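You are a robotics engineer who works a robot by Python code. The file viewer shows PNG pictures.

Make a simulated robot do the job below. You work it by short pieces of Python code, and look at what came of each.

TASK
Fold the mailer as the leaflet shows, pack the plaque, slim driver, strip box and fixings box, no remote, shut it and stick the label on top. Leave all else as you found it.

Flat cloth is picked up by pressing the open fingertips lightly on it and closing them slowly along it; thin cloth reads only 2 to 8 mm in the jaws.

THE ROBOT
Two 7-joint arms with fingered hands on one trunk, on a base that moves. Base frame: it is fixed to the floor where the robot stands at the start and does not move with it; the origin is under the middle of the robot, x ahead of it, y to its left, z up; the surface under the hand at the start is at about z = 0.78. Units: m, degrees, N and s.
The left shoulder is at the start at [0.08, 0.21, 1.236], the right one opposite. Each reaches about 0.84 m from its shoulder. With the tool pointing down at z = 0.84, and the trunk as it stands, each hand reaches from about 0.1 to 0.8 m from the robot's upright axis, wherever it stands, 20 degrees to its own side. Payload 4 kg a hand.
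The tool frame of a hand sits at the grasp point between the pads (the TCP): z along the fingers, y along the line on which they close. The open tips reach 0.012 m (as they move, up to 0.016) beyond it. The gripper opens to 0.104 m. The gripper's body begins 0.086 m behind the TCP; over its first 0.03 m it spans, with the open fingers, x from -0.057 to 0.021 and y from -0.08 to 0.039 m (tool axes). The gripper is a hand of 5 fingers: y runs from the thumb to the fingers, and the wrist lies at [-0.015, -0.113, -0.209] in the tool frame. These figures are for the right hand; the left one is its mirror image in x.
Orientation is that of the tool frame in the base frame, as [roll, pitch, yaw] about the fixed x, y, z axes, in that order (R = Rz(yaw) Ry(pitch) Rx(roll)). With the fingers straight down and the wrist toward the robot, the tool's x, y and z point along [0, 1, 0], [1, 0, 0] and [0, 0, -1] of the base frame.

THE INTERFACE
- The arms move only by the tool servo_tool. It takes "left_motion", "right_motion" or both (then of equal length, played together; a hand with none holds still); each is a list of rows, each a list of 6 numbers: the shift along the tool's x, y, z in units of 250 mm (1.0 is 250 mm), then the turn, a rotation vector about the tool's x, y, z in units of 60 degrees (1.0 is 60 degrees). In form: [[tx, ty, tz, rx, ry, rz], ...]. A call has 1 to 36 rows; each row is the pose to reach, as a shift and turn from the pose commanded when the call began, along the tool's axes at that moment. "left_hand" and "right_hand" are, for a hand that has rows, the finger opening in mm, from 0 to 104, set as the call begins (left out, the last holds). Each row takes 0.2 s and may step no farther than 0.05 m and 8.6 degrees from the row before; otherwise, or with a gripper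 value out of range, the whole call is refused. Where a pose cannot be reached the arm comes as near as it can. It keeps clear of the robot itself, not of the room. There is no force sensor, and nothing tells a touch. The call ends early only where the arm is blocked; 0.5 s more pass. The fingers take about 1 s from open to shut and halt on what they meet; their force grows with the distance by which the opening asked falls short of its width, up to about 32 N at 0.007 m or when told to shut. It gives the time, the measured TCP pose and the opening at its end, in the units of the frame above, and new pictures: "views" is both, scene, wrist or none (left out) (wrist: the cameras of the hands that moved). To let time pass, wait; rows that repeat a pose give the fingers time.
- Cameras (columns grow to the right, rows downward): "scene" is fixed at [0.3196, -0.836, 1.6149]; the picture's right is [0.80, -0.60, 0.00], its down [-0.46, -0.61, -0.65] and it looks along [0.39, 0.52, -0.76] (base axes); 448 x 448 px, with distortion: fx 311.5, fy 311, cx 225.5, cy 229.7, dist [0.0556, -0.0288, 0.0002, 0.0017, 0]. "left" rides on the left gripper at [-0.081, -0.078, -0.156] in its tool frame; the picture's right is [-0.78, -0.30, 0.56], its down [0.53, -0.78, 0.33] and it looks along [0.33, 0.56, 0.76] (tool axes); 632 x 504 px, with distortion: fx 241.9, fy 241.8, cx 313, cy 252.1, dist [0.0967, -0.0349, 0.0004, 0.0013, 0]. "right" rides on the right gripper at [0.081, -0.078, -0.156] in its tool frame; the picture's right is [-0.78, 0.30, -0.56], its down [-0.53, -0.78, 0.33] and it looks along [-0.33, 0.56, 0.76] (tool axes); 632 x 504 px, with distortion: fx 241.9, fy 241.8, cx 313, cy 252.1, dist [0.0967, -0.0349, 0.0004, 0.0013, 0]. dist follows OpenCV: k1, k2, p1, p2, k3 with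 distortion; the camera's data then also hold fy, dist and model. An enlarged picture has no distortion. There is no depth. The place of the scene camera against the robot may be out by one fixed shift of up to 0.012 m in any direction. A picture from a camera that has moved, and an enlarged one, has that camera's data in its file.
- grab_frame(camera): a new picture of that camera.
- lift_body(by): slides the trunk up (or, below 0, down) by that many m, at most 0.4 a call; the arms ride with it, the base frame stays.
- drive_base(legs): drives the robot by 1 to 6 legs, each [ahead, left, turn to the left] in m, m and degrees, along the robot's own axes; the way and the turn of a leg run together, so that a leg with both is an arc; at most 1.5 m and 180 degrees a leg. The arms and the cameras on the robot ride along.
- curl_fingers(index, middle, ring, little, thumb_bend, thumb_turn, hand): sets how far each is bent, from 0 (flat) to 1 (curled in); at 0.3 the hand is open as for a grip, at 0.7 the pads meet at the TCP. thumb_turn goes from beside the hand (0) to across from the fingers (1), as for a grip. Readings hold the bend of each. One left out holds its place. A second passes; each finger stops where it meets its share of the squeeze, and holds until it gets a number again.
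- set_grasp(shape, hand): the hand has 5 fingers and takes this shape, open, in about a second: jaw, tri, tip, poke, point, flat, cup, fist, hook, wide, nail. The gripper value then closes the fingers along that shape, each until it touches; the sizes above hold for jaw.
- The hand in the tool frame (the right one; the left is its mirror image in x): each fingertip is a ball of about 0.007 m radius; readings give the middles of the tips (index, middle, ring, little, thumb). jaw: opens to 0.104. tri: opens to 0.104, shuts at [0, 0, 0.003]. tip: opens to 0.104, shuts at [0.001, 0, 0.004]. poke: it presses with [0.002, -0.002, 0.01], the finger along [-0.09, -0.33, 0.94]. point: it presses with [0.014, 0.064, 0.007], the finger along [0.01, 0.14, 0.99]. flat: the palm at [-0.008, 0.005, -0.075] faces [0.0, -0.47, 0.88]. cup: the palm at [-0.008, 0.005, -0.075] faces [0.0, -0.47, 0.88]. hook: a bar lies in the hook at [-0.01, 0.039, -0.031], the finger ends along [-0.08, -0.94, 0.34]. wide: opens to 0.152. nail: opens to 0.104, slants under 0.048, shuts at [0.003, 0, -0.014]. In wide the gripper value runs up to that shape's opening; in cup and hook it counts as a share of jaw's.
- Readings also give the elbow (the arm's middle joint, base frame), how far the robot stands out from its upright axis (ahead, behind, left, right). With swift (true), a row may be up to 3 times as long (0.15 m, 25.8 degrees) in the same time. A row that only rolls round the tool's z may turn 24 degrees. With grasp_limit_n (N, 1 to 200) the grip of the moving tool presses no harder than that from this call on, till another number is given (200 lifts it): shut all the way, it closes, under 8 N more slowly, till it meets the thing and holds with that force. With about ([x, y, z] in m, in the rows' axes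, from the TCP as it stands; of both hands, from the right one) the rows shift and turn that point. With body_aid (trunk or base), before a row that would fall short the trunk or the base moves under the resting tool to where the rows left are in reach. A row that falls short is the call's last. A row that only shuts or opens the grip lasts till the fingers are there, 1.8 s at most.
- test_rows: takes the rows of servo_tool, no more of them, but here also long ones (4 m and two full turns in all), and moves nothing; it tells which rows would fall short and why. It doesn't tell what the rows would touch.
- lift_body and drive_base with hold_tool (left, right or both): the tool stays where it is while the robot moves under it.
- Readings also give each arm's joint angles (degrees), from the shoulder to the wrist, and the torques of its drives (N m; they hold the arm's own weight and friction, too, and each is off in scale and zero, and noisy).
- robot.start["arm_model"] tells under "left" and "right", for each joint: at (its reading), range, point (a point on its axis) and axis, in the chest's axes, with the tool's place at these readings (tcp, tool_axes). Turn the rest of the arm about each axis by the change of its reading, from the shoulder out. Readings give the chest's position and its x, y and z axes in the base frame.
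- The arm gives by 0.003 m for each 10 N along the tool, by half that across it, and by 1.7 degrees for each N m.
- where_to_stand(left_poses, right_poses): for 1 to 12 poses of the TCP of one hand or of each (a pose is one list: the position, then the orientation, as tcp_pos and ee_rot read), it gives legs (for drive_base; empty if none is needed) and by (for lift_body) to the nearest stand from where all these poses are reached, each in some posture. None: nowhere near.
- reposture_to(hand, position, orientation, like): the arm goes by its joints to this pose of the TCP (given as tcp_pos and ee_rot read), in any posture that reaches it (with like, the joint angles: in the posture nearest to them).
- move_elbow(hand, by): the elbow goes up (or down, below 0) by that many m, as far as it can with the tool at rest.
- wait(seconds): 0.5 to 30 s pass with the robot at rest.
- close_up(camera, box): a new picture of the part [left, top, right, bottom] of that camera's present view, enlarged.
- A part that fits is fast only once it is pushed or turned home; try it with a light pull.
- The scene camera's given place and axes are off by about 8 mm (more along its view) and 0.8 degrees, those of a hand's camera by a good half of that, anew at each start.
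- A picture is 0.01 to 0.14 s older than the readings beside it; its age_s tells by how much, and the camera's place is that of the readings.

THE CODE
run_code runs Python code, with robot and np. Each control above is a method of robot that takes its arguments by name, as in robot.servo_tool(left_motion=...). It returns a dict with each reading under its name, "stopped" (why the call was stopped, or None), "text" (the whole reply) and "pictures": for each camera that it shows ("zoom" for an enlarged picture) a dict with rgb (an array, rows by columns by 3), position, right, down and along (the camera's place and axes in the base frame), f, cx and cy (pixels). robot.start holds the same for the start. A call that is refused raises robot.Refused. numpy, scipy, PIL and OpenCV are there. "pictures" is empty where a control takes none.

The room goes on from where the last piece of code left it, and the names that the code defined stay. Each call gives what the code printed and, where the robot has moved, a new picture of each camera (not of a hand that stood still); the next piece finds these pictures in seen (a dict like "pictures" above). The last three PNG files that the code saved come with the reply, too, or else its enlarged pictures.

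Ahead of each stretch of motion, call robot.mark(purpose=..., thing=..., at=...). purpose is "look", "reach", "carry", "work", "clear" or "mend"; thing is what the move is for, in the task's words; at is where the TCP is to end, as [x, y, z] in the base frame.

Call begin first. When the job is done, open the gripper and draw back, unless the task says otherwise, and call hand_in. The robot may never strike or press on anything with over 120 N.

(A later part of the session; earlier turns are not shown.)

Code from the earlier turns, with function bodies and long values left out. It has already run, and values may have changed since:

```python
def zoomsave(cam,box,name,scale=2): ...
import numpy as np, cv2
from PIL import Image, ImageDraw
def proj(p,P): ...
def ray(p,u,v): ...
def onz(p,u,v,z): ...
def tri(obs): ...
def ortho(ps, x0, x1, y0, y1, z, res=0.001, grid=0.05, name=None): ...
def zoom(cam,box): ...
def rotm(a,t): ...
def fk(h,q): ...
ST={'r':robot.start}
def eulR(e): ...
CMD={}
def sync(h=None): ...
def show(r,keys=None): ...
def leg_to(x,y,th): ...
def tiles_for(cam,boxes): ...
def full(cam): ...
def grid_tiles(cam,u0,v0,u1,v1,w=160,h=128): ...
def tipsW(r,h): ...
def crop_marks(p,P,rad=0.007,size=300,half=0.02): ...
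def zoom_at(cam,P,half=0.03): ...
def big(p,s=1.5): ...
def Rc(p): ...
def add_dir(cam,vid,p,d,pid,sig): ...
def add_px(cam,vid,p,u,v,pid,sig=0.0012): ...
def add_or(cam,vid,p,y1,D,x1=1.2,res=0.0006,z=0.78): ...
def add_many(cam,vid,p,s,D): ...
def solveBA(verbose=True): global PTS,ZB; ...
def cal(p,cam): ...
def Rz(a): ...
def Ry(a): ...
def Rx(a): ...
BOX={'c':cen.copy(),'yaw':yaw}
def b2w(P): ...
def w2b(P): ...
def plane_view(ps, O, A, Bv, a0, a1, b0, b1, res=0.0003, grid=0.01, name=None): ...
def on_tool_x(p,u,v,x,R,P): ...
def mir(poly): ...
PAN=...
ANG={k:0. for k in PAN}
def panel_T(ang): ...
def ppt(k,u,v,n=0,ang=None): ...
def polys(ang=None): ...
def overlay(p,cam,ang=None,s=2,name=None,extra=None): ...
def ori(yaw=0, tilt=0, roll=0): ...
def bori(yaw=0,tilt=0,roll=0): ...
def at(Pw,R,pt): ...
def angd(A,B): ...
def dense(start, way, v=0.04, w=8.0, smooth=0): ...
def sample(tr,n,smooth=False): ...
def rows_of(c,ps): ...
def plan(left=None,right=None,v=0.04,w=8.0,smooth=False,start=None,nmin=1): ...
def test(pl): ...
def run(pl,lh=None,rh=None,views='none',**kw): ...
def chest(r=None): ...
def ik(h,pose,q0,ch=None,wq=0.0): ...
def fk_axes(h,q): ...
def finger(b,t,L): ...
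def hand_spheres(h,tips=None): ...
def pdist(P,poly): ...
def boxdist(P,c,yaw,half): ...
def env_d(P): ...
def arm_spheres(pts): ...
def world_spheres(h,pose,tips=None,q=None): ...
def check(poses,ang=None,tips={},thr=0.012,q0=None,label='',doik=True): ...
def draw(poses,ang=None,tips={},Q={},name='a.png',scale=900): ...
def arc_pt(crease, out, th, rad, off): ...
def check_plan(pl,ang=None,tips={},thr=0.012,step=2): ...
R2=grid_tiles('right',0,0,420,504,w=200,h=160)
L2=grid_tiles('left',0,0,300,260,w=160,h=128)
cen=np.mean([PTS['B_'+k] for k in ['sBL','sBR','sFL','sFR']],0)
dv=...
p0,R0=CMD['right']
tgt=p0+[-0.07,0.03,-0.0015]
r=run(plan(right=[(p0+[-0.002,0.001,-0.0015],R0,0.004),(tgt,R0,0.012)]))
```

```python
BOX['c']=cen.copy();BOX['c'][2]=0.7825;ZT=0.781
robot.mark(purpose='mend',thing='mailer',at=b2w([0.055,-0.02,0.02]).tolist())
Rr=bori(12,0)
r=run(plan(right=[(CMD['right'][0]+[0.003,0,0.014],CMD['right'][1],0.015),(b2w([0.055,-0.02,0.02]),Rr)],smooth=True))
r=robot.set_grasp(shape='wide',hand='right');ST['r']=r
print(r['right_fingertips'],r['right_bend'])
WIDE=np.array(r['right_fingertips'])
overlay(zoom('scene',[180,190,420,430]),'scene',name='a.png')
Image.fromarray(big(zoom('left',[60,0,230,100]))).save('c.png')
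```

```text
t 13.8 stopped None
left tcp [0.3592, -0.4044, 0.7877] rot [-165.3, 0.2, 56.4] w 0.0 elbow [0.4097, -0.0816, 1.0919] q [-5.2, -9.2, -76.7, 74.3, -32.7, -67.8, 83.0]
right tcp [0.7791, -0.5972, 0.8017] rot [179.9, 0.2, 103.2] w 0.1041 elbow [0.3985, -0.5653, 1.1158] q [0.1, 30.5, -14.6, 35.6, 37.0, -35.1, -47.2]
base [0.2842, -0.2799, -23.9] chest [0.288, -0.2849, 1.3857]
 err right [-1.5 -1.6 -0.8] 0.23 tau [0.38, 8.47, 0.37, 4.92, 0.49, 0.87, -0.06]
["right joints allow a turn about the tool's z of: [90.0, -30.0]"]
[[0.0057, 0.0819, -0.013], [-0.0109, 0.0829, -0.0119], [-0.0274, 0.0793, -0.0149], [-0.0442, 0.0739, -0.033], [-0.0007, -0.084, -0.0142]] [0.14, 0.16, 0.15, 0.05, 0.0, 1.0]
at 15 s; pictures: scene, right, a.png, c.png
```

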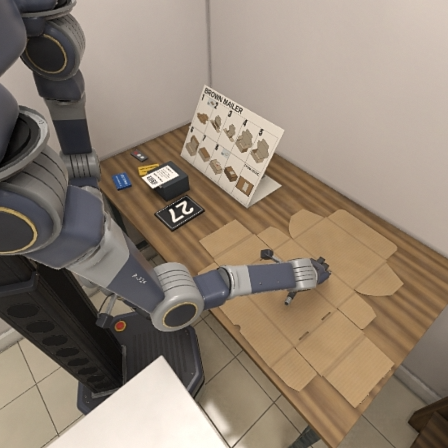

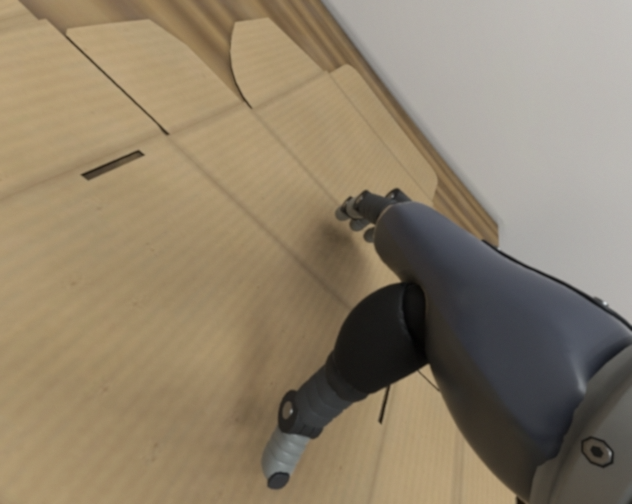

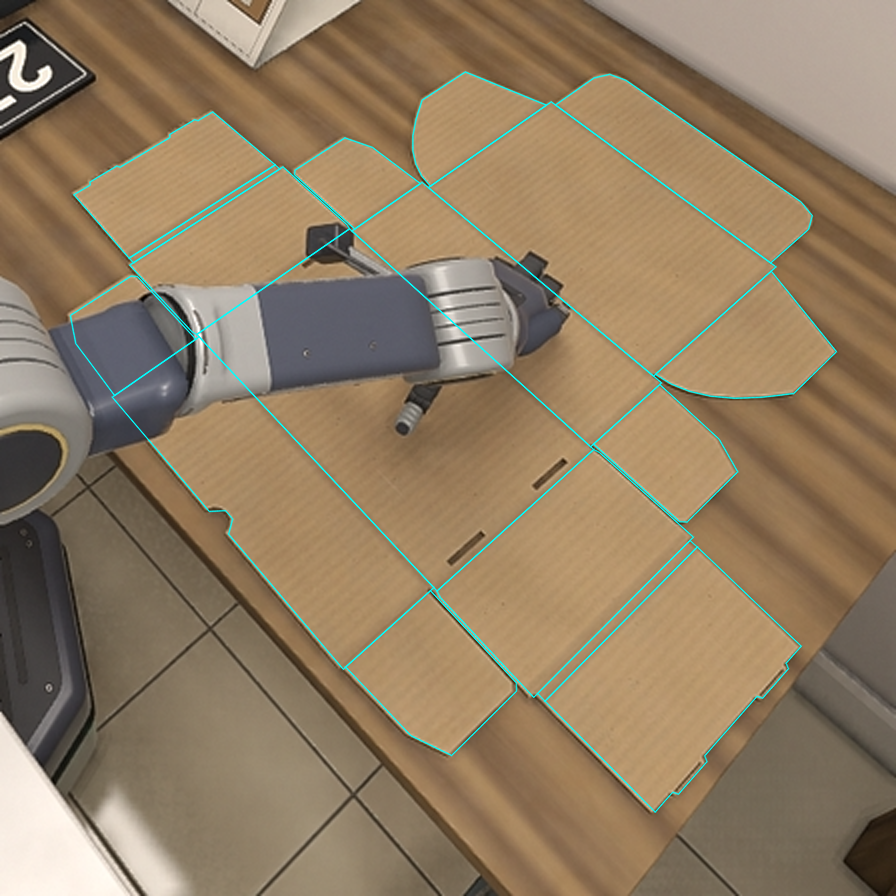

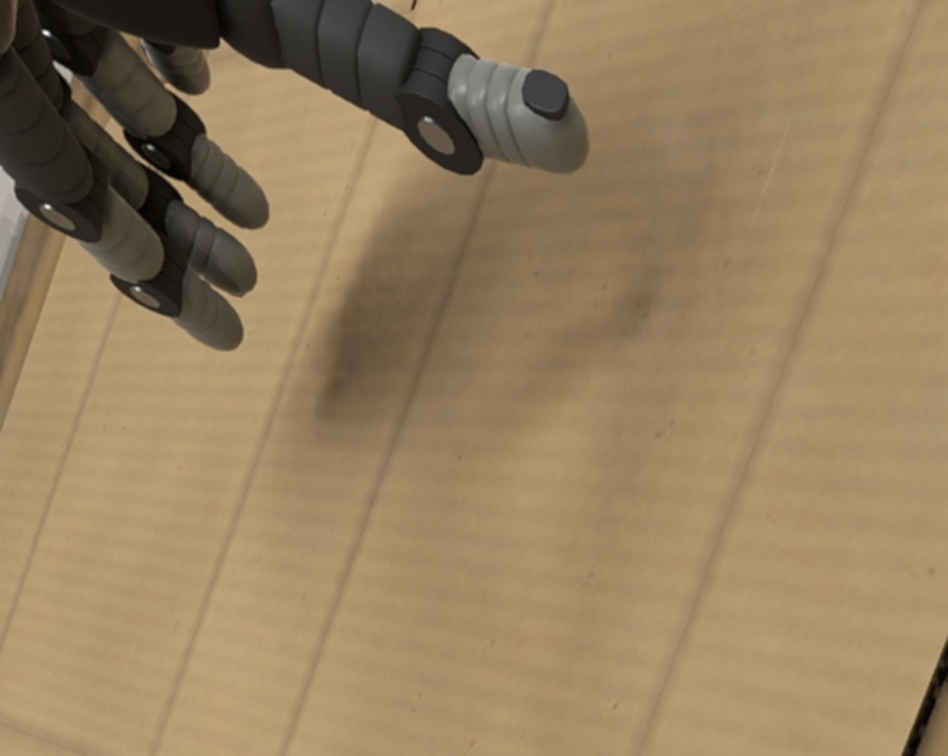

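```python
Rr=bori(12,1.2)
p0=b2w([0.055,-0.02,0]);p0[2]=0.772
robot.mark(purpose='carry',thing='mailer',at=(p0+[-0.07,0.03,0]).tolist())
r=run(plan(right=[(p0+[0,0,0.008],Rr,0.02),(p0,Rr,0.005),(p0+[-0.02,0.0086,0],Rr,0.008)]))
print(r['right_fingertips'])
print(w2b(tipsW(r,'right'))*1000)
overlay(zoom('scene',[180,190,420,430]),'scene',name='a.png')
Image.fromarray(big(zoom('left',[60,0,230,100]))).save('c.png')
```

```text
t 16.4 stopped None
left tcp [0.3597, -0.4045, 0.7853] rot [-165.2, 0.2, 56.5] w 0.0 elbow [0.4097, -0.0816, 1.0919] q [-5.3, -9.2, -76.5, 74.2, -32.6, -67.7, 82.9]
right tcp [0.7641, -0.5881, 0.7754] rot [179.1, 0.5, 103.5] w 0.1517 elbow [0.3915, -0.5622, 1.111] q [-0.6, 28.2, -13.8, 33.2, 41.1, -30.7, -53.0]
base [0.2842, -0.2799, -23.9] chest [0.2878, -0.2849, 1.3851]
 err right [ 3.5 -1.1  3.4] 0.64 tau [-0.11, 4.31, -0.47, 2.38, 0.21, -0.38, 0.1]
["right joints allow a turn about the tool's z of: [10.0, -30.0]"]
[[0.0057, 0.0829, -0.0143], [-0.0112, 0.0833, -0.014], [-0.0278, 0.0831, -0.0155], [-0.0455, 0.0748, -0.0351], [-0.0013, -0.0844, -0.0152]]
[[118.2145  11.1535   8.45  ]
 [122.2007  -5.2766   8.3038]
 [125.506  -21.5318   9.9453]
 [120.8198 -40.4896  29.5663]
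 [-43.7698 -31.2426   6.7832]]
at 16 s; pictures: scene, right, a.png, c.png
```

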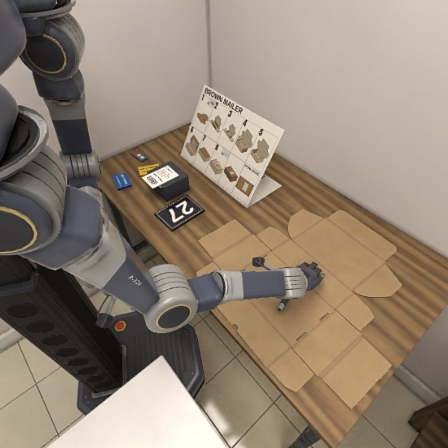

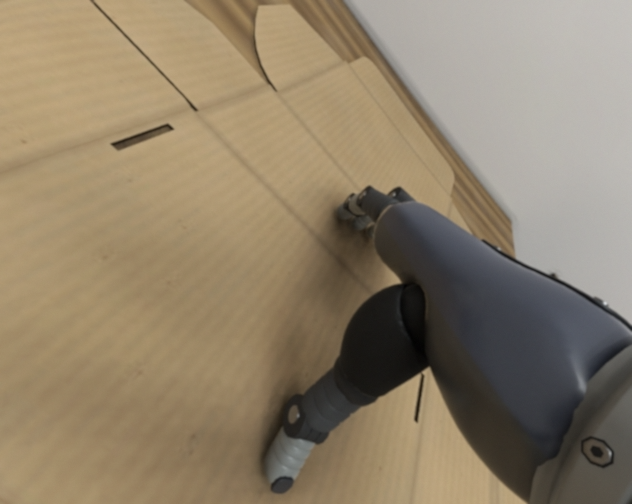

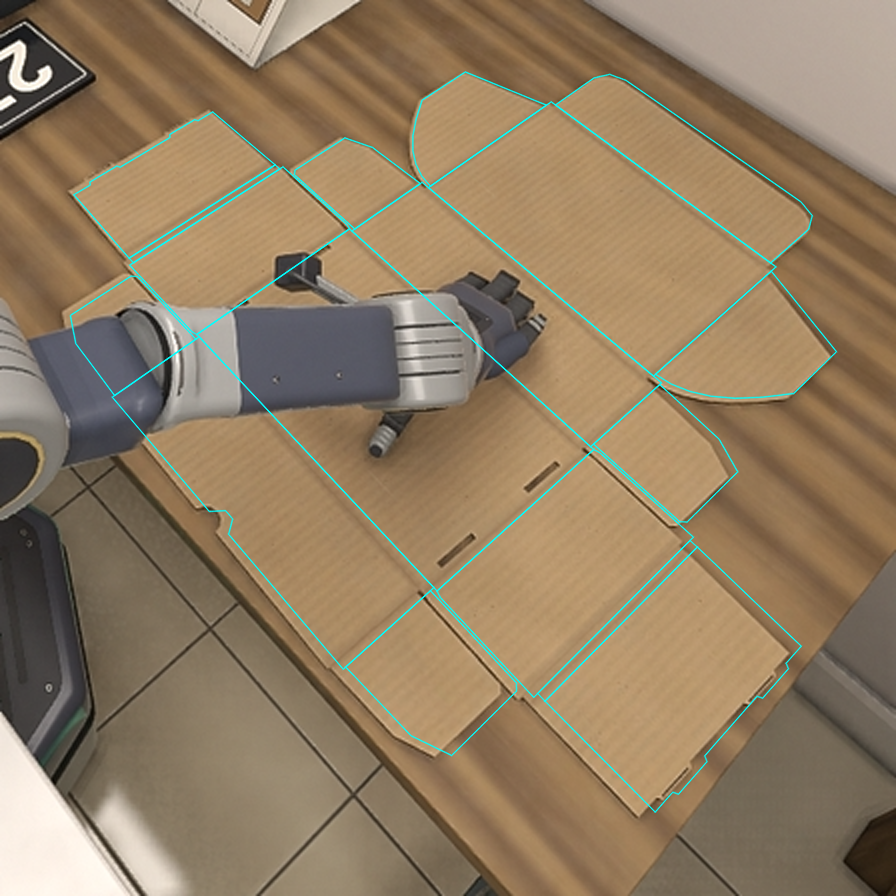

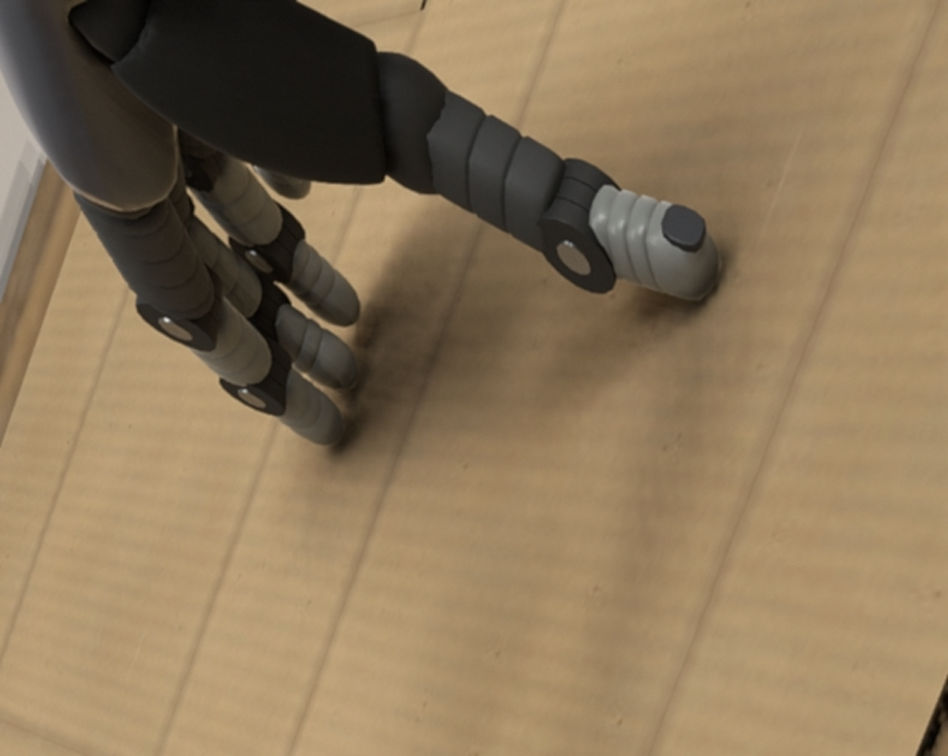

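```python
from scipy.optimize import minimize
from scipy.ndimage import map_coordinates, gaussian_filter
def edge_pts(names,ang,step=0.004):
    T=panel_T(ang);P=[];D=[]
    for k in names:
        poly=np.c_[np.array(PAN[k][3])/1e3,np.zeros(len(PAN[k][3]))];ed=list(zip(poly,np.roll(poly,-1,0)))
        if k=='base':
            for su in (1,-1):
                for sv in (1,-1):
                    q=np.array([[28*su,124.6*sv,0],[64*su,124.6*sv,0],[64*su,129.3*sv,0],[28*su,129.3*sv,0]])/1e3;ed+=list(zip(q,np.roll(q,-1,0)))
        for a,b in ed:
            n=max(1,int(np.linalg.norm(b-a)/step));f=(np.arange(n)+.5)/n
            P.append((a+(b-a)*f[:,None])@T[k][0].T+T[k][1]);D.append(np.tile(T[k][0]@(b-a)/np.linalg.norm(b-a),(n,1)))
    return np.vstack(P),np.vstack(D)
def fit(views,params,names=None,sig=(4,2,1),rng=None,apply=True):
    # views: list of (picture,cam); params: 'x','y','yaw' or crease names
    names=names or list(PAN);G={}
    for i,(p,c) in enumerate(views):
        g=np.log(p['rgb'].astype(float).mean(2)+20);gx=gaussian_filter(g,0.8,order=(0,1));gy=gaussian_filter(g,0.8,order=(1,0))
        m=np.hypot(gx,gy)+1e-9;w=np.tanh(m/0.02)/m**2
        for s in sig: G[i,s]=[gaussian_filter(a*w,s) for a in (gx*gx,gx*gy,gy*gy)]
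    qs=[cal(p,c) for p,c in views]
    def unpack(x):
        c=BOX['c'].copy();yw=BOX['yaw'];ang=dict(ANG)
        for k,v in zip(params,x):
            if k=='x': c[0]+=v/1e3
            elif k=='y': c[1]+=v/1e3
            elif k=='yaw': yw+=v/4
            else: ang[k]+=v/2
        return c,yw,ang
    def score(x,s):
        c,yw,ang=unpack(x);P,D=edge_pts(names,ang);P=c+P@Rz(yw).T;D=D@Rz(yw).T;t=0
        for i,q in enumerate(qs):
            uv,z=proj(q,P);uv2,_=proj(q,P+D*0.001);d=uv2-uv;d/=np.linalg.norm(d,axis=1)[:,None]+1e-12
            a,b,c_=[map_coordinates(A,[uv[:,1],uv[:,0]],order=1) for A in G[i,s]]
            dd=P-q['position'];ok=(z>0.03)&(np.hypot(dd@q['right'],dd@q['down'])<1.7*z)
            t+=(ok*((a-c_)*(d[:,1]**2-d[:,0]**2)-4*b*d[:,0]*d[:,1])).sum()
        return -t
    x=np.zeros(len(params))
    if rng:
        for rep in range(2):
            for j,k in enumerate(params):
                if k in rng:
                    sc_=1 if k in 'xy' else (4 if k=='yaw' else 2);cand=np.arange(-rng[k]*sc_,rng[k]*sc_+.1,2.)
                    vals=[score(np.r_[x[:j],v,x[j+1:]],sig[0]) for v in cand];x[j]=cand[np.argmin(vals)]
    for s in sig:
        x=minimize(score,x,args=(s,),method='Nelder-Mead',options=dict(initial_simplex=np.vstack([x,x+np.eye(len(x))*s*0.8]),xatol=0.05,fatol=0.01,maxfev=200*len(x))).x
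    c,yw,ang=unpack(x);print('fit',c,round(yw,2),{k:round(ang[k],1) for k in params if k in ang},'score',round(-score(x,sig[-1]),1))
    if apply: BOX['c']=c;BOX['yaw']=yw;ANG.update(ang)
z=zoom('scene',[180,190,420,430]);fit([(z,'scene')],['x','y','yaw'],rng={'x':20,'y':10})
p1,R1_=CMD['right']
r=run(plan(right=[(p1+[-0.058,0.024,0],R1_,0.01)]))
BOX['c']=BOX['c']+[-0.045,0.02,0]
z=zoom('scene',[160,190,400,430]);fit([(z,'scene')],['x','y','yaw'],rng={'x':40,'y':20,'yaw':5})
overlay(z,'scene',name='a.png')
print(w2b(tipsW(r,'right'))*1000)
```

```text
fit [ 0.719  -0.5734  0.7825] 0.45 {} score 1215.2
t 18.3 stopped None
left tcp [0.3597, -0.4046, 0.7854] rot [-165.2, 0.2, 56.5] w 0.0 elbow [0.4097, -0.0816, 1.0919] q [-5.2, -9.1, -76.5, 74.2, -32.5, -67.7, 82.8]
right tcp [0.7052, -0.5639, 0.7755] rot [178.9, 0.3, 103.3] w 0.1515 elbow [0.3216, -0.5357, 1.0879] q [2.4, 13.8, -13.7, 51.9, 33.7, -34.1, -48.4]
base [0.2842, -0.2799, -23.9] chest [0.2888, -0.2854, 1.3843]
 err right [ 2.6 -0.9  3.5] 0.32 tau [0.37, 2.57, -0.34, 2.56, 0.25, -0.06, -0.04]
["right joints allow a turn about the tool's z of: [10.0, -60.0]"]
fit [ 0.7124 -0.5715  0.7825] 0.15 {} score 1272.7
[[ 71.9424  31.9949   8.8588]
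 [ 76.1811  15.6287   8.655 ]
 [ 79.7316  -0.5805  10.2378]
 [ 77.2171 -18.7255  29.8049]
 [-88.7005 -10.8743   6.3953]]
at 18 s; pictures: scene, right, a.png
```

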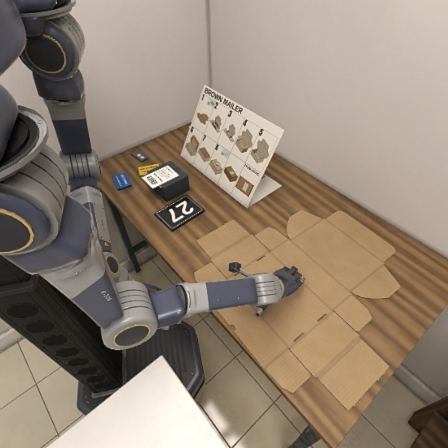

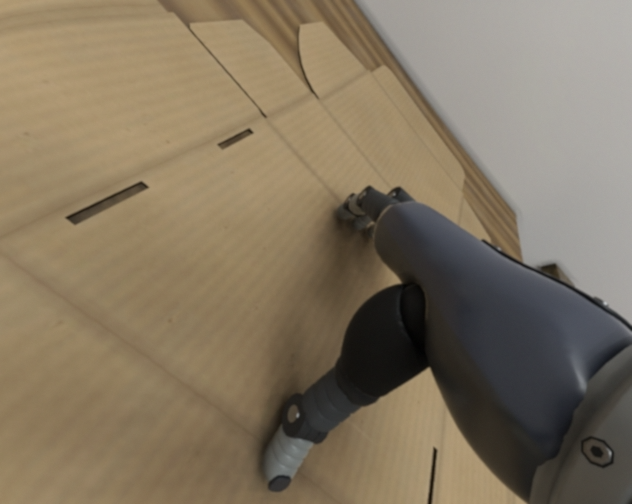

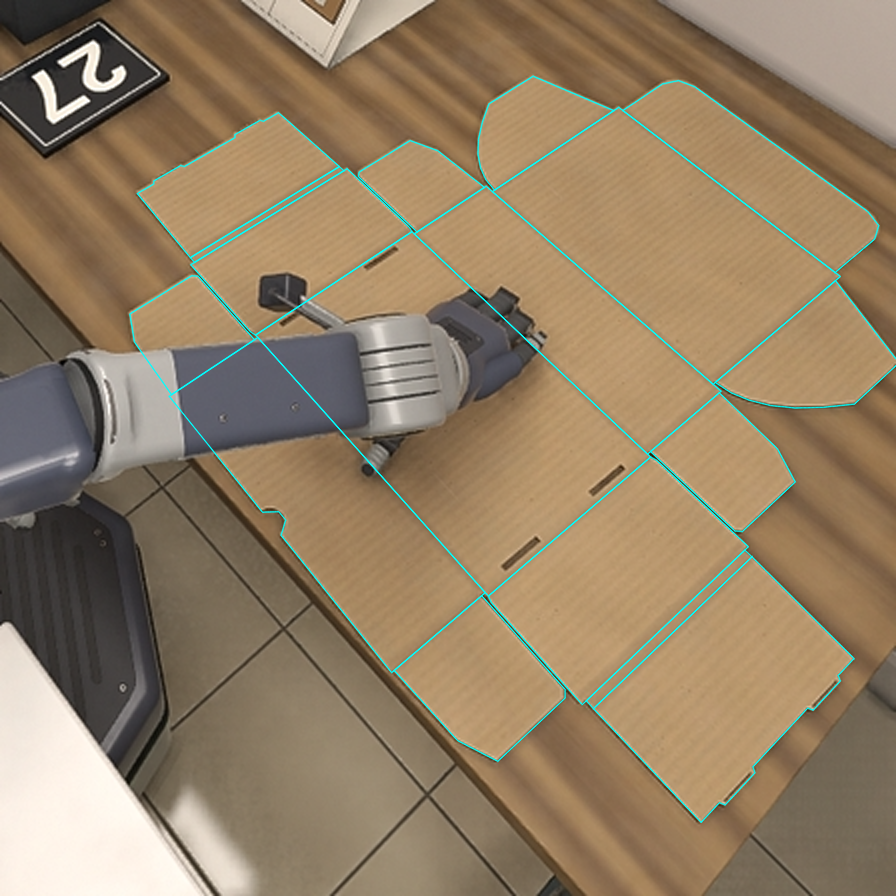

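```python
p1,R1_=CMD['right']
robot.mark(purpose='carry',thing='mailer',at=(p1+[-0.06,0.025,-0.005]).tolist())
r=run(plan(right=[(p1+[0,0,-0.005],R1_,0.005),(p1+[-0.025,0.01,-0.005],R1_,0.008)]))
z=zoom('scene',[160,190,400,430]);fit([(z,'scene')],['x','y','yaw'],rng={'x':30,'y':15,'yaw':4})
overlay(z,'scene',name='a.png')
print(r['right_fingertips']);print(w2b(tipsW(r,'right'))*1000)
```

```text
t 19.8 stopped None
left tcp [0.3598, -0.4045, 0.7854] rot [-165.2, 0.2, 56.5] w 0.0 elbow [0.4097, -0.0816, 1.0919] q [-5.2, -9.1, -76.5, 74.2, -32.5, -67.7, 82.8]
right tcp [0.6833, -0.5554, 0.7738] rot [178.8, 0.7, 103.3] w 0.1521 elbow [0.297, -0.5248, 1.0869] q [3.1, 8.9, -13.4, 57.2, 32.0, -34.5, -48.1]
base [0.2842, -0.2799, -23.9] chest [0.2888, -0.2851, 1.3843]
 err right [ 5.7 -2.4  6.8] 0.7 tau [-0.11, -1.49, -0.91, -0.29, -0.06, -1.57, 0.02]
["right joints allow a turn about the tool's z of: [10.0, -70.0]"]
fit [ 0.7054 -0.5688  0.7825] -0.34 {} score 1295.1
[[0.0057, 0.0829, -0.0143], [-0.0112, 0.0833, -0.014], [-0.0278, 0.0831, -0.0155], [-0.0455, 0.076, -0.036], [-0.0003, -0.0838, -0.0157]]
[[  56.6505   38.4495    7.2622]
 [  61.0305   22.1195    7.1771]
 [  64.715     5.952     8.8753]
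 [  61.5139  -12.7811   29.4368]
 [-103.9219   -6.709     5.2442]]
at 20 s; pictures: scene, right, a.png
```

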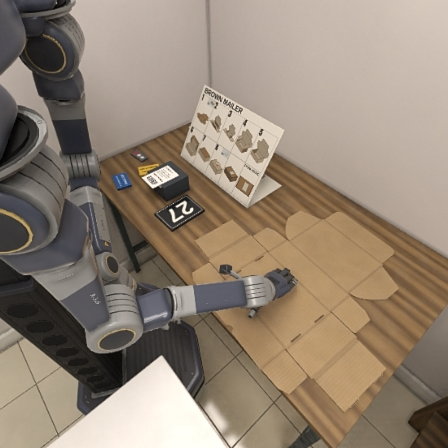

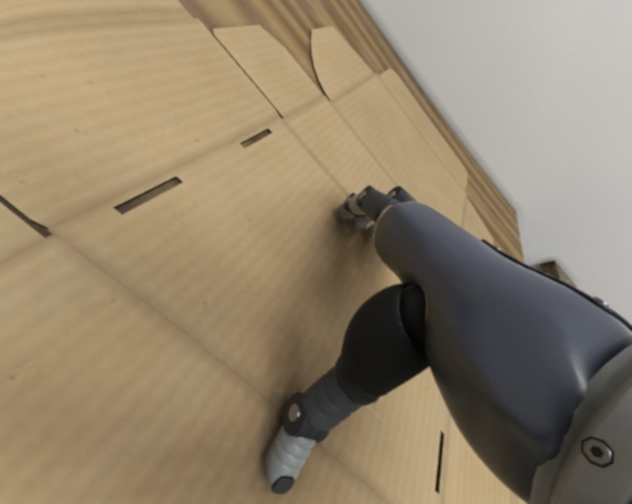

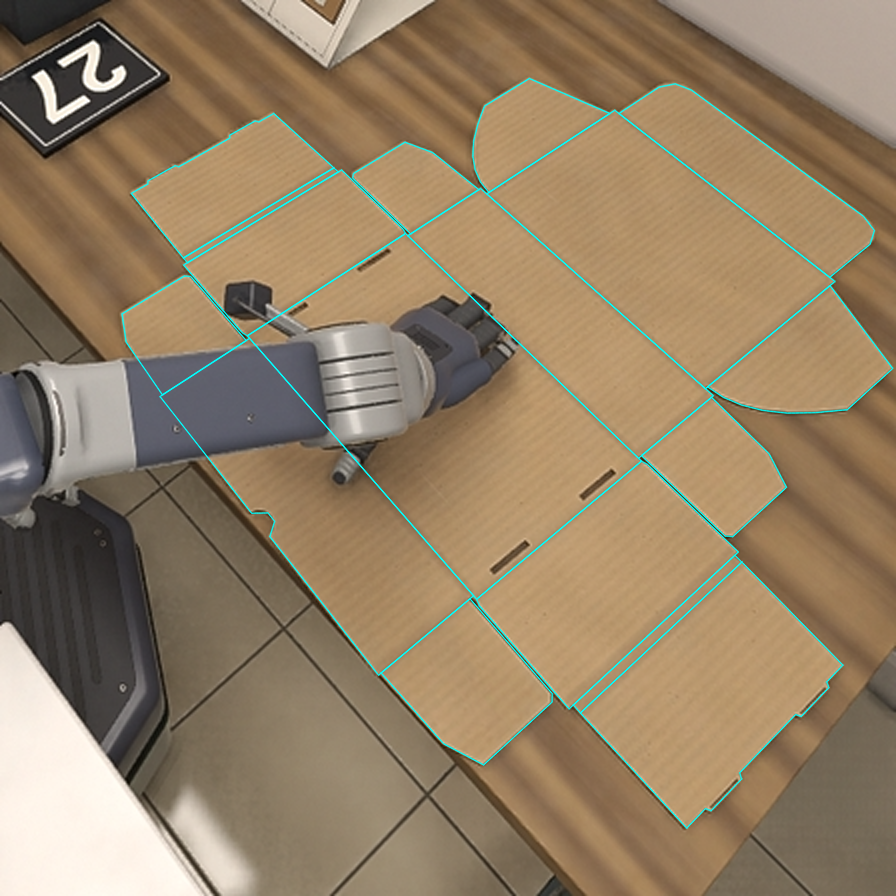

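```python
p1,R1_=CMD['right'];TH=np.array([-0.0005,-0.084,-0.015]);pt=p1+R1_@TH
R2_=bori(13.5,5.5)
a=at(pt+[0,0,0.001],R2_,TH);b=at(pt+[-0.042,0.008,0.001],R2_,TH)
r=run(plan(right=[a,b+(0.004,)],w=3))
z=zoom('scene',[160,190,400,430]);fit([(z,'scene')],['x','y','yaw'],rng={'x':46,'y':15,'yaw':4})
overlay(z,'scene',name='a.png')
print(r['right_fingertips']);print(w2b(tipsW(r,'right'))*1000)
```

```text
t 22.7 stopped None
left tcp [0.3598, -0.4043, 0.7855] rot [-165.2, 0.2, 56.5] w 0.0 elbow [0.4097, -0.0816, 1.0919] q [-5.2, -9.1, -76.5, 74.2, -32.5, -67.7, 82.8]
right tcp [0.6384, -0.5467, 0.7772] rot [175.7, 0.6, 103.2] w 0.1516 elbow [0.2477, -0.4994, 1.0864] q [6.6, -1.7, -11.4, 66.9, 37.2, -34.2, -58.0]
base [0.2842, -0.2799, -23.9] chest [0.2883, -0.2834, 1.3853]
 err right [ 2.  -1.7  2.8] 1.34 tau [0.29, -0.52, -0.24, 1.01, 0.12, -0.21, -0.08]
["right joints allow a turn about the tool's z of: [10.0, -140.0]"]
fit [ 0.6897 -0.5664  0.7825] -0.95 {} score 1335.3
[[0.0057, 0.0829, -0.0143], [-0.0111, 0.0839, -0.0134], [-0.0278, 0.0831, -0.0155], [-0.0447, 0.0773, -0.0364], [0.0, -0.084, -0.0166]]
[[  26.0612   44.5228   15.1147]
 [  31.2037   28.4858   14.4682]
 [  34.3559   12.0808   16.677 ]
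 [  31.3086   -5.8956   37.2592]
 [-134.0632   -1.849     4.9545]]
at 23 s; pictures: scene, right, a.png
```

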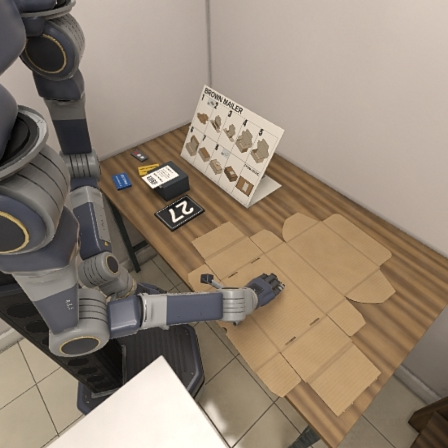

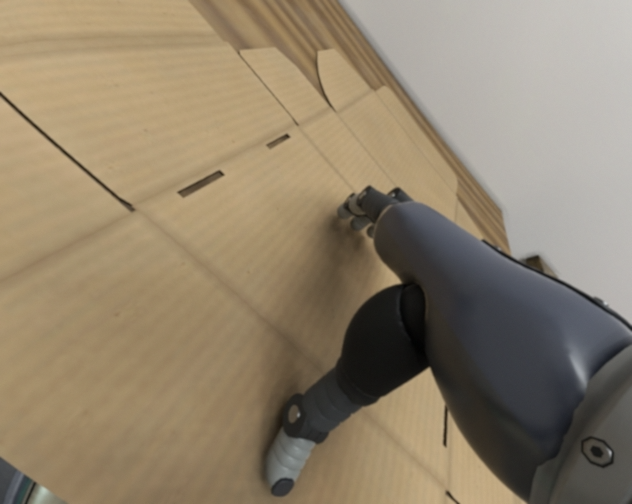

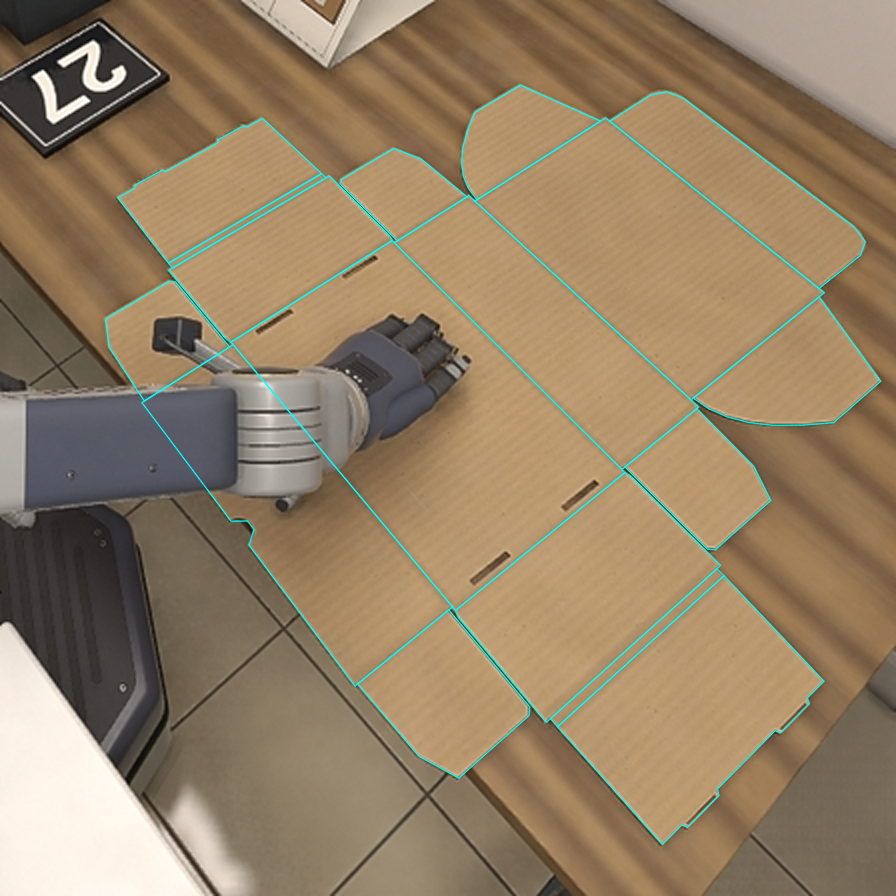

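```python
p1,R1_=CMD['right']
r=run(plan(right=[(p1+[-0.002,0,-0.003],R1_,0.004),(p1+[-0.033,-0.004,-0.003],R1_,0.004)],w=3))
z=zoom('scene',[160,190,400,430]);fit([(z,'scene')],['x','y','yaw'],rng={'x':36,'y':15,'yaw':4})
overlay(z,'scene',name='a.png')
print(r['right_fingertips']);print(w2b(tipsW(r,'right'))*1000)
L3=grid_tiles('left',60,0,340,260,w=160,h=128)
ortho([cal(p,'left') for p in L3],0.44,0.62,-0.75,-0.35,0.7815,res=0.0004,grid=0.02,name='b.png')
```

```text
t 24.8 stopped None
left tcp [0.3594, -0.4042, 0.7856] rot [-165.4, 0.3, 56.5] w 0.0 elbow [0.4097, -0.0816, 1.0919] q [-5.2, -9.1, -76.5, 74.2, -32.5, -67.7, 82.8]
right tcp [0.6066, -0.5517, 0.7758] rot [176.4, 0.6, 102.9] w 0.1516 elbow [0.2306, -0.4835, 1.0908] q [8.5, -6.5, -8.6, 71.0, 38.6, -36.3, -63.1]
base [0.2842, -0.2799, -23.9] chest [0.2884, -0.2829, 1.3852]
 err right [ 3.2 -2.7  4.4] 2.01 tau [1.09, -2.56, 0.91, -0.61, -0.42, -0.27, -0.27]
["right joints allow a turn about the tool's z of: [20.0, -160.0]"]
fit [ 0.6583 -0.5824  0.7825] -6.08 {} score 1328.6
[[0.0057, 0.0829, -0.0143], [-0.0111, 0.0839, -0.0134], [-0.0278, 0.0831, -0.0155], [-0.0447, 0.0773, -0.0364], [0.0005, -0.0855, -0.017]]
[[  20.808    57.2576   12.7164]
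 [  27.2719   41.7066   12.0569]
 [  31.8166   25.6331   14.2773]
 [  30.5284    7.5463   34.9477]
 [-136.564    -2.4562    4.892 ]]
at 25 s; pictures: scene, right, a.png, b.png
```

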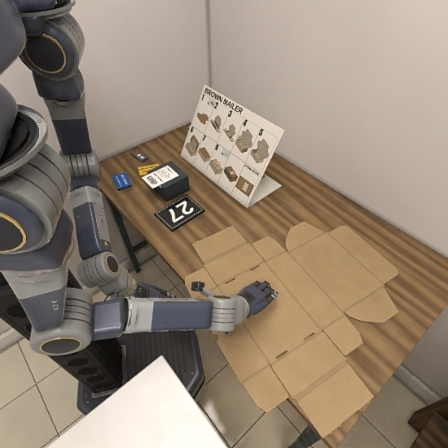

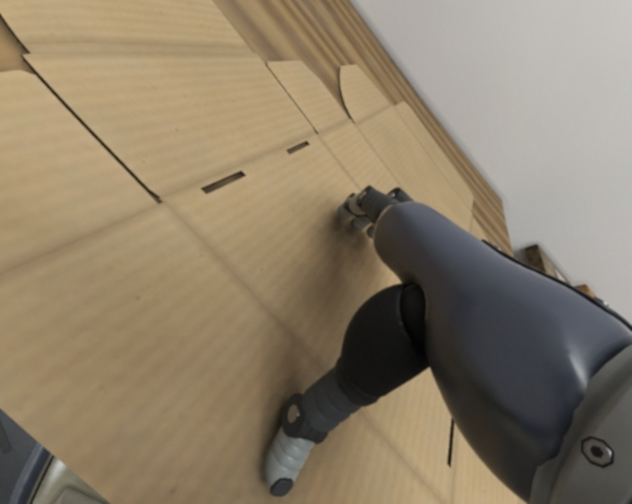

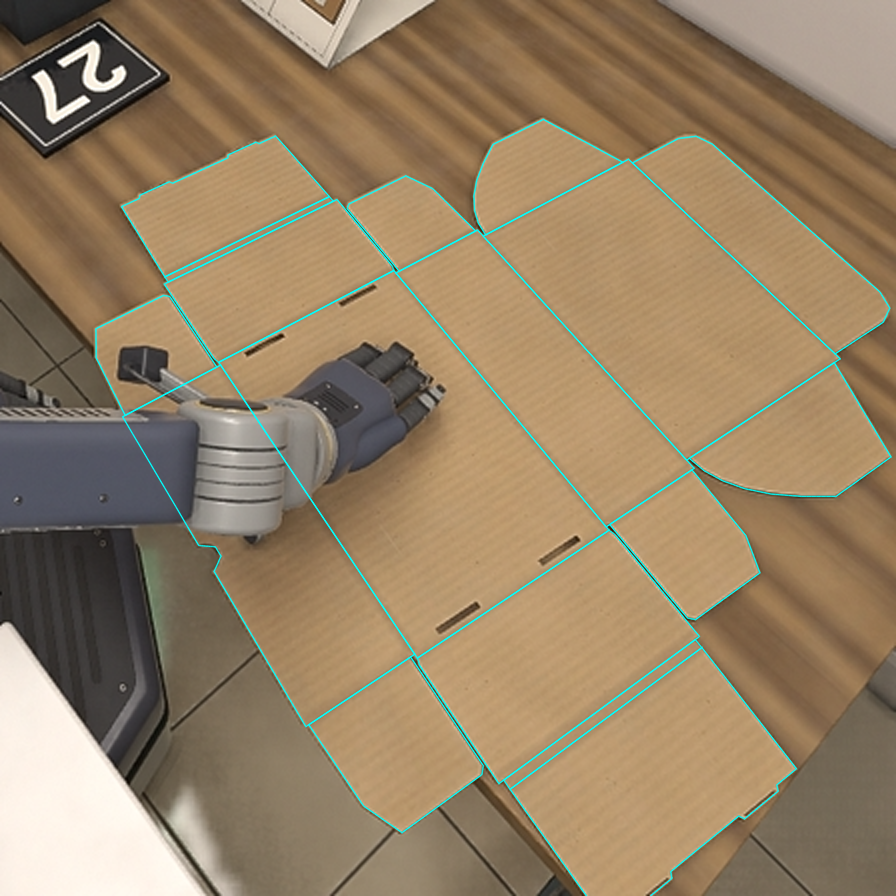

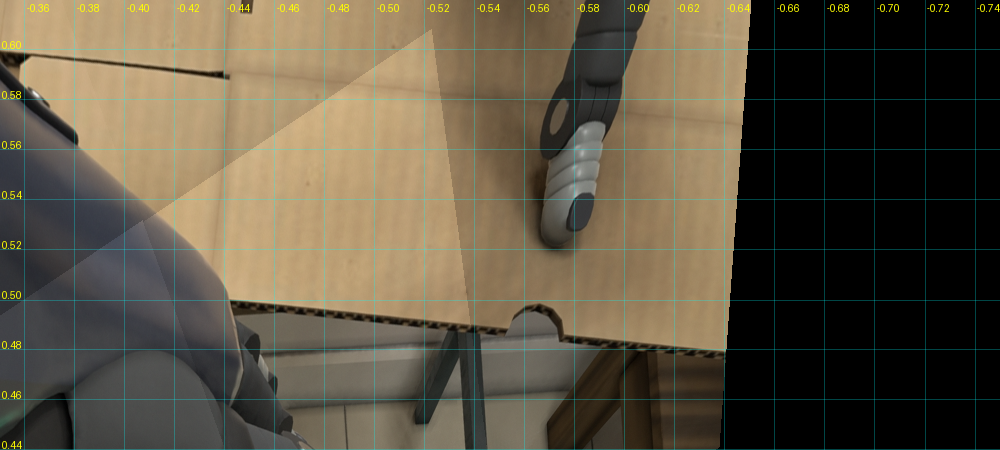

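```python
FLAT=np.array(ST['r']['left_fingertips']);MIDL=FLAT[1]
def clear_to(h,pose,names,ang,tips=None):
    S,N=world_spheres(h,pose,tips);PL=polys(ang)
    return min((pdist(S[:,:3],PL[k])-S[:,3]).min() for k in names)
def arc_pose(h,R,pt,crease,out,th,rad,names,ang,gap=0.0007,tips=None,off0=0.04):
    off=off0
    for it in range(40):
        pose=at(arc_pt(crease,out,th,rad,off),R,pt);d=clear_to(h,pose,names,ang,tips)-gap
        if abs(d)<2e-4: break
        off-=d
    return pose
Rr=bori(20,1.2);ph=b2w([0.062,-0.05,0]);ph[2]=0.7695
p1,R1_=CMD['right']
wayR=[(p1+[0.004,0,0.022],R1_,0.012),(ph+[-0.01,0.005,0.024],Rr),(ph+[0,0,0.008],Rr,0.012),(ph,Rr,0.006)]
wayL=[at(arc_pt([-0.0865,0.06,0],[-1,0,0],0,0.100,0.03),bori(-28,-15),MIDL)]
Q={}
arcL=[at(arc_pt([-0.0865,0.06,0],[-1,0,0],0,0.080,0.026),bori(-28,-15),MIDL)]
Q=check({'left':wayL[0],'right':(ph,Rr)},q0=Q);Q=check({'left':arcL[0],'right':(ph,Rr)},q0=Q)
for th,rad,tl in [(0,0.078,-15),(12,0.076,-13),(24,0.073,-11),(36,0.071,-9),(48,0.07,-7),(60,0.07,-5),(72,0.07,-3),(84,0.07,0),(95,0.07,0),(105,0.07,0),(115,0.07,0)]:
    pose=arc_pose('left',bori(-28,tl),MIDL,[-0.0865,0.06,0],[-1,0,0],th,rad,['F'],{'F':th});arcL.append(pose)
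    Q=check({'left':pose,'right':(ph,Rr)},{'F':th},q0=Q,label=str(th))
pl=plan(left=wayL,right=wayR,smooth=True);check_plan(pl,step=3);test(pl)
```

```text
l q[38, -18, -98, 61, -43, -56, 70] el[0.35, -0.13, 1.1]; l.ring1-F 8; r q[8, 23, -8, 38, 44, -38, -68] el[0.36, -0.56, 1.1]; r.th1-table -4; r.th1-base -5; r.mid2-B -5; LR wristj-arm 66
 l q[40, -17, -97, 63, -40, -56, 66] el[0.36, -0.13, 1.1]; l.ring2-table 5; l.ring1-F -6; l.lit2-eFL 10; r q[8, 23, -8, 38, 44, -38, -68] el[0.36, -0.56, 1.1]; r.th1-table -4; r.th1-base -5; r.mid2-B -5; LR wristj-arm 62
0 l q[48, -19, -100, 54, -46, -48, 68] el[0.35, -0.14, 1.1]; l.lit1-table 11; l.lit0-F 1; l.lit0-eFL 10; r q[8, 23, -8, 38, 44, -38, -68] el[0.36, -0.56, 1.1]; r.th1-table -4; r.th1-base -5; r.mid2-B -5; LR wristj-arm 83
12 l q[37, -16, -98, 63, -42, -55, 70] el[0.36, -0.12, 1.1]; l.ring2-table 8; l.lit1-F 1; l.lit1-eFL 12; r q[8, 23, -8, 38, 44, -38, -68] el[0.36, -0.56, 1.1]; r.th1-table -4; r.th1-base -5; r.mid2-B -5; LR wristj-arm 67
24 l q[31, -14, -96, 68, -41, -60, 71] el[0.37, -0.11, 1.09]; l.ring2-table 8; l.ring1-F 1; r q[8, 23, -8, 38, 44, -38, -68] el[0.36, -0.56, 1.1]; r.th1-table -4; r.th1-base -5; r.mid2-B -5; LR wristj-arm 61
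36 l q[26, -12, -94, 72, -41, -62, 73] el[0.38, -0.1, 1.09]; l.ring1-F 1; r q[8, 23, -8, 38, 44, -38, -68] el[0.36, -0.56, 1.1]; r.th1-table -4; r.th1-base -5; r.mid2-B -5; LR cam-arm 53
48 l q[21, -10, -92, 75, -40, -65, 74] el[0.39, -0.1, 1.09]; l.ring1-F 1; r q[8, 23, -8, 38, 44, -38, -68] el[0.36, -0.56, 1.1]; r.th1-table -4; r.th1-base -5; r.mid2-B -5; LR cam-arm 43
60 l q[15, -7, -88, 78, -39, -66, 75] el[0.41, -0.1, 1.09]; l.ring1-F 1; r q[8, 23, -8, 38, 44, -38, -68] el[0.36, -0.56, 1.1]; r.th1-table -4; r.th1-base -5; r.mid2-B -5; LR cam-arm 35
72 l q[7, -6, -81, 79, -40, -66, 75] el[0.42, -0.09, 1.09]; l.ring2-F 1; r q[8, 23, -8, 38, 44, -38, -68] el[0.36, -0.56, 1.1]; r.th1-table -4; r.th1-base -5; r.mid2-B -5; LR cam-arm 32
84 l q[4, -8, -74, 79, -44, -63, 75] el[0.41, -0.09, 1.09]; l.ring2-F 1; r q[8, 23, -8, 38, 44, -38, -68] el[0.36, -0.56, 1.1]; r.th1-table -4; r.th1-base -5; r.mid2-B -5; LR cam-arm 36
95 l q[4, -8, -71, 80, -43, -61, 72] el[0.41, -0.09, 1.09]; l.ring2-F 1; r q[8, 23, -8, 38, 44, -38, -68] el[0.36, -0.56, 1.1]; r.th1-table -4; r.th1-base -5; r.mid2-B -5; LR cam-arm 33
105 l q[4, -7, -69, 80, -42, -60, 70] el[0.41, -0.09, 1.09]; l.ring2-F 1; r q[8, 23, -8, 38, 44, -38, -68] el[0.36, -0.56, 1.1]; r.th1-table -4; r.th1-base -5; r.mid2-B -5; LR cam-arm 34
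115 l q[4, -6, -68, 79, -41, -59, 69] el[0.41, -0.09, 1.09]; l.ring2-F 1; r q[8, 23, -8, 38, 44, -38, -68] el[0.36, -0.56, 1.1]; r.th1-table -4; r.th1-base -5; r.mid2-B -5; LR cam-arm 38
0 l q[-3, -7, -80, 73, -31, -68, 83] el[0.42, -0.09, 1.09]; r q[9, -8, -8, 73, 42, -37, -66] el[0.22, -0.48, 1.09]; r.th1-table 7; r.arm-cab 19; r.th1-F 4; LR cam-arm 33
3 l q[18, -11, -93, 69, -34, -64, 78] el[0.39, -0.1, 1.09]; r q[9, 5, -8, 64, 38, -42, -61] el[0.28, -0.51, 1.08]; r.arm-cab 29; LR cam-arm 39
6 l q[32, -14, -99, 65, -38, -59, 74] el[0.37, -0.11, 1.09]; r q[8, 22, -8, 43, 41, -40, -64] el[0.35, -0.56, 1.1]; r.th1-table 9; r.th1-base 8; r.mid2-B 8; LR wristj-arm 67
8 l q[39, -17, -101, 61, -41, -57, 71] el[0.36, -0.13, 1.1]; l.ring1-F 8; r q[8, 23, -8, 38, 44, -38, -68] el[0.36, -0.56, 1.1]; r.th1-table -4; r.th1-base -5; r.mid2-B -5; LR wristj-arm 65
every row is in reach
left fingertips at the last pose, as now bent (base frame): [[0.457, -0.515, 0.757], [0.478, -0.504, 0.753], [0.485, -0.481, 0.759], [0.479, -0.451, 0.774], [0.416, -0.523, 0.792]]
right fingertips at the last pose, as now bent (base frame): [[0.792, -0.612, 0.785], [0.796, -0.628, 0.784], [0.8, -0.645, 0.787], [0.798, -0.663, 0.808], [0.631, -0.658, 0.785]]
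at 25 s; pictures: scene
```

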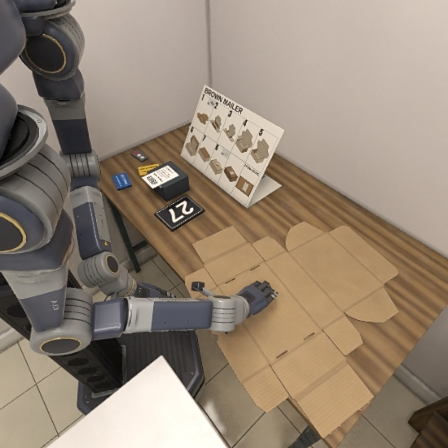

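```python
cr=[-0.0865,0.055,0];out=[-1,0,0]
arcL=[]
for th,rad,tl,rl in [(0,0.079,-12,-10),(12,0.075,-11,-10),(24,0.072,-10,-8),(36,0.07,-8,-6),(48,0.07,-6,-4),(60,0.07,-4,-2),(72,0.07,-2,0),(84,0.07,0,0),(95,0.07,0,0),(105,0.07,0,0),(115,0.07,0,0)]:
    pose=arc_pose('left',bori(-24,tl,rl),MIDL,cr,out,th,rad,['F','eFL'],{'F':th},off0=0.03);arcL.append(pose)
    Q=check({'left':pose,'right':(ph,Rr)},{'F':th},q0=Q,label='%d %s'%(th,(w2b(pose[0]+pose[1]@MIDL)*1000).round()))
pre=(arcL[0][0]+Rz(BOX['yaw'])@[-0.022,0,-0.003],arcL[0][1])
pl=plan(left=[pre],right=wayR,smooth=True);check_plan(pl,step=3);t_=test(pl)
```

```text
0 [-165.   55.  -46.] l q[-18, 9, -78, 59, -20, -54, 104] el[0.49, -0.14, 1.09]; l.ring1-table 12; l.ring0-F 1; l.lit0-eFL 10; r q[8, 23, -8, 38, 44, -38, -68] el[0.36, -0.56, 1.1]; r.th1-table -4; r.th1-base -5; r.mid2-B -5; LR cam-arm 91
12 [-167.   55.  -20.] l q[-11, 5, -80, 66, -24, -57, 99] el[0.48, -0.12, 1.09]; l.ring2-table 8; l.ring1-F 1; r q[8, 23, -8, 38, 44, -38, -68] el[0.36, -0.56, 1.1]; r.th1-table -4; r.th1-base -5; r.mid2-B -5; LR cam-arm 72
24 [-164.   55.    3.] l q[-11, 5, -80, 70, -24, -63, 97] el[0.48, -0.12, 1.09]; l.ring2-table 7; l.ring1-F 1; r q[8, 23, -8, 38, 44, -38, -68] el[0.36, -0.56, 1.1]; r.th1-table -4; r.th1-base -5; r.mid2-B -5; LR cam-arm 55
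36 [-156.   55.   23.] l q[-13, 6, -80, 72, -24, -68, 96] el[0.48, -0.12, 1.09]; l.ring1-F 1; r q[8, 23, -8, 38, 44, -38, -68] el[0.36, -0.56, 1.1]; r.th1-table -4; r.th1-base -5; r.mid2-B -5; LR cam-arm 44
48 [-145.   55.   41.] l q[-13, 8, -80, 74, -25, -72, 95] el[0.48, -0.13, 1.09]; l.ring1-F 1; r q[8, 23, -8, 38, 44, -38, -68] el[0.36, -0.56, 1.1]; r.th1-table -4; r.th1-base -5; r.mid2-B -5; LR cam-arm 34
60 [-131.   55.   54.] l q[-13, 9, -80, 75, -25, -75, 94] el[0.49, -0.13, 1.09]; l.ring1-F 1; r q[8, 23, -8, 38, 44, -38, -68] el[0.36, -0.56, 1.1]; r.th1-table -4; r.th1-base -5; r.mid2-B -5; LR cam-arm 27
72 [-118.   55.   63.] l q[-14, 10, -80, 75, -26, -77, 93] el[0.49, -0.14, 1.09]; l.ring2-F 1; r q[8, 23, -8, 38, 44, -38, -68] el[0.36, -0.56, 1.1]; r.th1-table -4; r.th1-base -5; r.mid2-B -5; LR cam-arm 25
84 [-103.   55.   68.] l q[-10, 9, -81, 75, -29, -75, 92] el[0.49, -0.13, 1.09]; l.ring2-F 1; r q[8, 23, -8, 38, 44, -38, -68] el[0.36, -0.56, 1.1]; r.th1-table -4; r.th1-base -5; r.mid2-B -5; LR cam-arm 25
95 [-89.  55.  70.] l q[-5, 8, -81, 76, -30, -73, 89] el[0.49, -0.12, 1.09]; l.ring2-F 1; r q[8, 23, -8, 38, 44, -38, -68] el[0.36, -0.56, 1.1]; r.th1-table -4; r.th1-base -5; r.mid2-B -5; LR cam-arm 22
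105 [-75.  55.  69.] l q[-2, 7, -82, 76, -31, -71, 86] el[0.48, -0.12, 1.09]; l.ring2-F 1; r q[8, 23, -8, 38, 44, -38, -68] el[0.36, -0.56, 1.1]; r.th1-table -4; r.th1-base -5; r.mid2-B -5; LR cam-arm 23
115 [-63.  55.  66.] l q[0, 7, -81, 75, -31, -69, 85] el[0.48, -0.12, 1.09]; l.mid2-F 1; r q[8, 23, -8, 38, 44, -38, -68] el[0.36, -0.56, 1.1]; r.th1-table -4; r.th1-base -5; r.mid2-B -5; LR cam-arm 27
0 l q[-4, -8, -77, 73, -32, -66, 84] el[0.41, -0.08, 1.09]; r q[9, -8, -8, 73, 42, -37, -66] el[0.22, -0.48, 1.09]; r.th1-table 7; r.arm-cab 19; r.th1-F 4; LR cam-arm 34
3 l q[9, -5, -93, 68, -30, -61, 89] el[0.43, -0.1, 1.09]; r q[9, 5, -8, 64, 38, -42, -61] el[0.28, -0.51, 1.08]; r.arm-cab 29; LR cam-arm 46
6 l q[24, -10, -97, 62, -37, -51, 87] el[0.4, -0.1, 1.09]; r q[8, 22, -8, 43, 41, -40, -64] el[0.35, -0.56, 1.1]; r.th1-table 9; r.th1-base 8; r.mid2-B 8; LR cam-arm 91
8 l q[32, -12, -99, 57, -42, -45, 87] el[0.38, -0.11, 1.09]; r q[8, 23, -8, 38, 44, -38, -68] el[0.36, -0.56, 1.1]; r.th1-table -4; r.th1-base -5; r.mid2-B -5; LR cam-arm 99
every row is in reach
left fingertips at the last pose, as now bent (base frame): [[0.456, -0.52, 0.742], [0.476, -0.509, 0.735], [0.482, -0.485, 0.736], [0.474, -0.453, 0.746], [0.418, -0.525, 0.78]]
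right fingertips at the last pose, as now bent (base frame): [[0.792, -0.612, 0.785], [0.796, -0.628, 0.784], [0.8, -0.645, 0.787], [0.798, -0.663, 0.808], [0.631, -0.658, 0.785]]
at 25 s; pictures: scene
```

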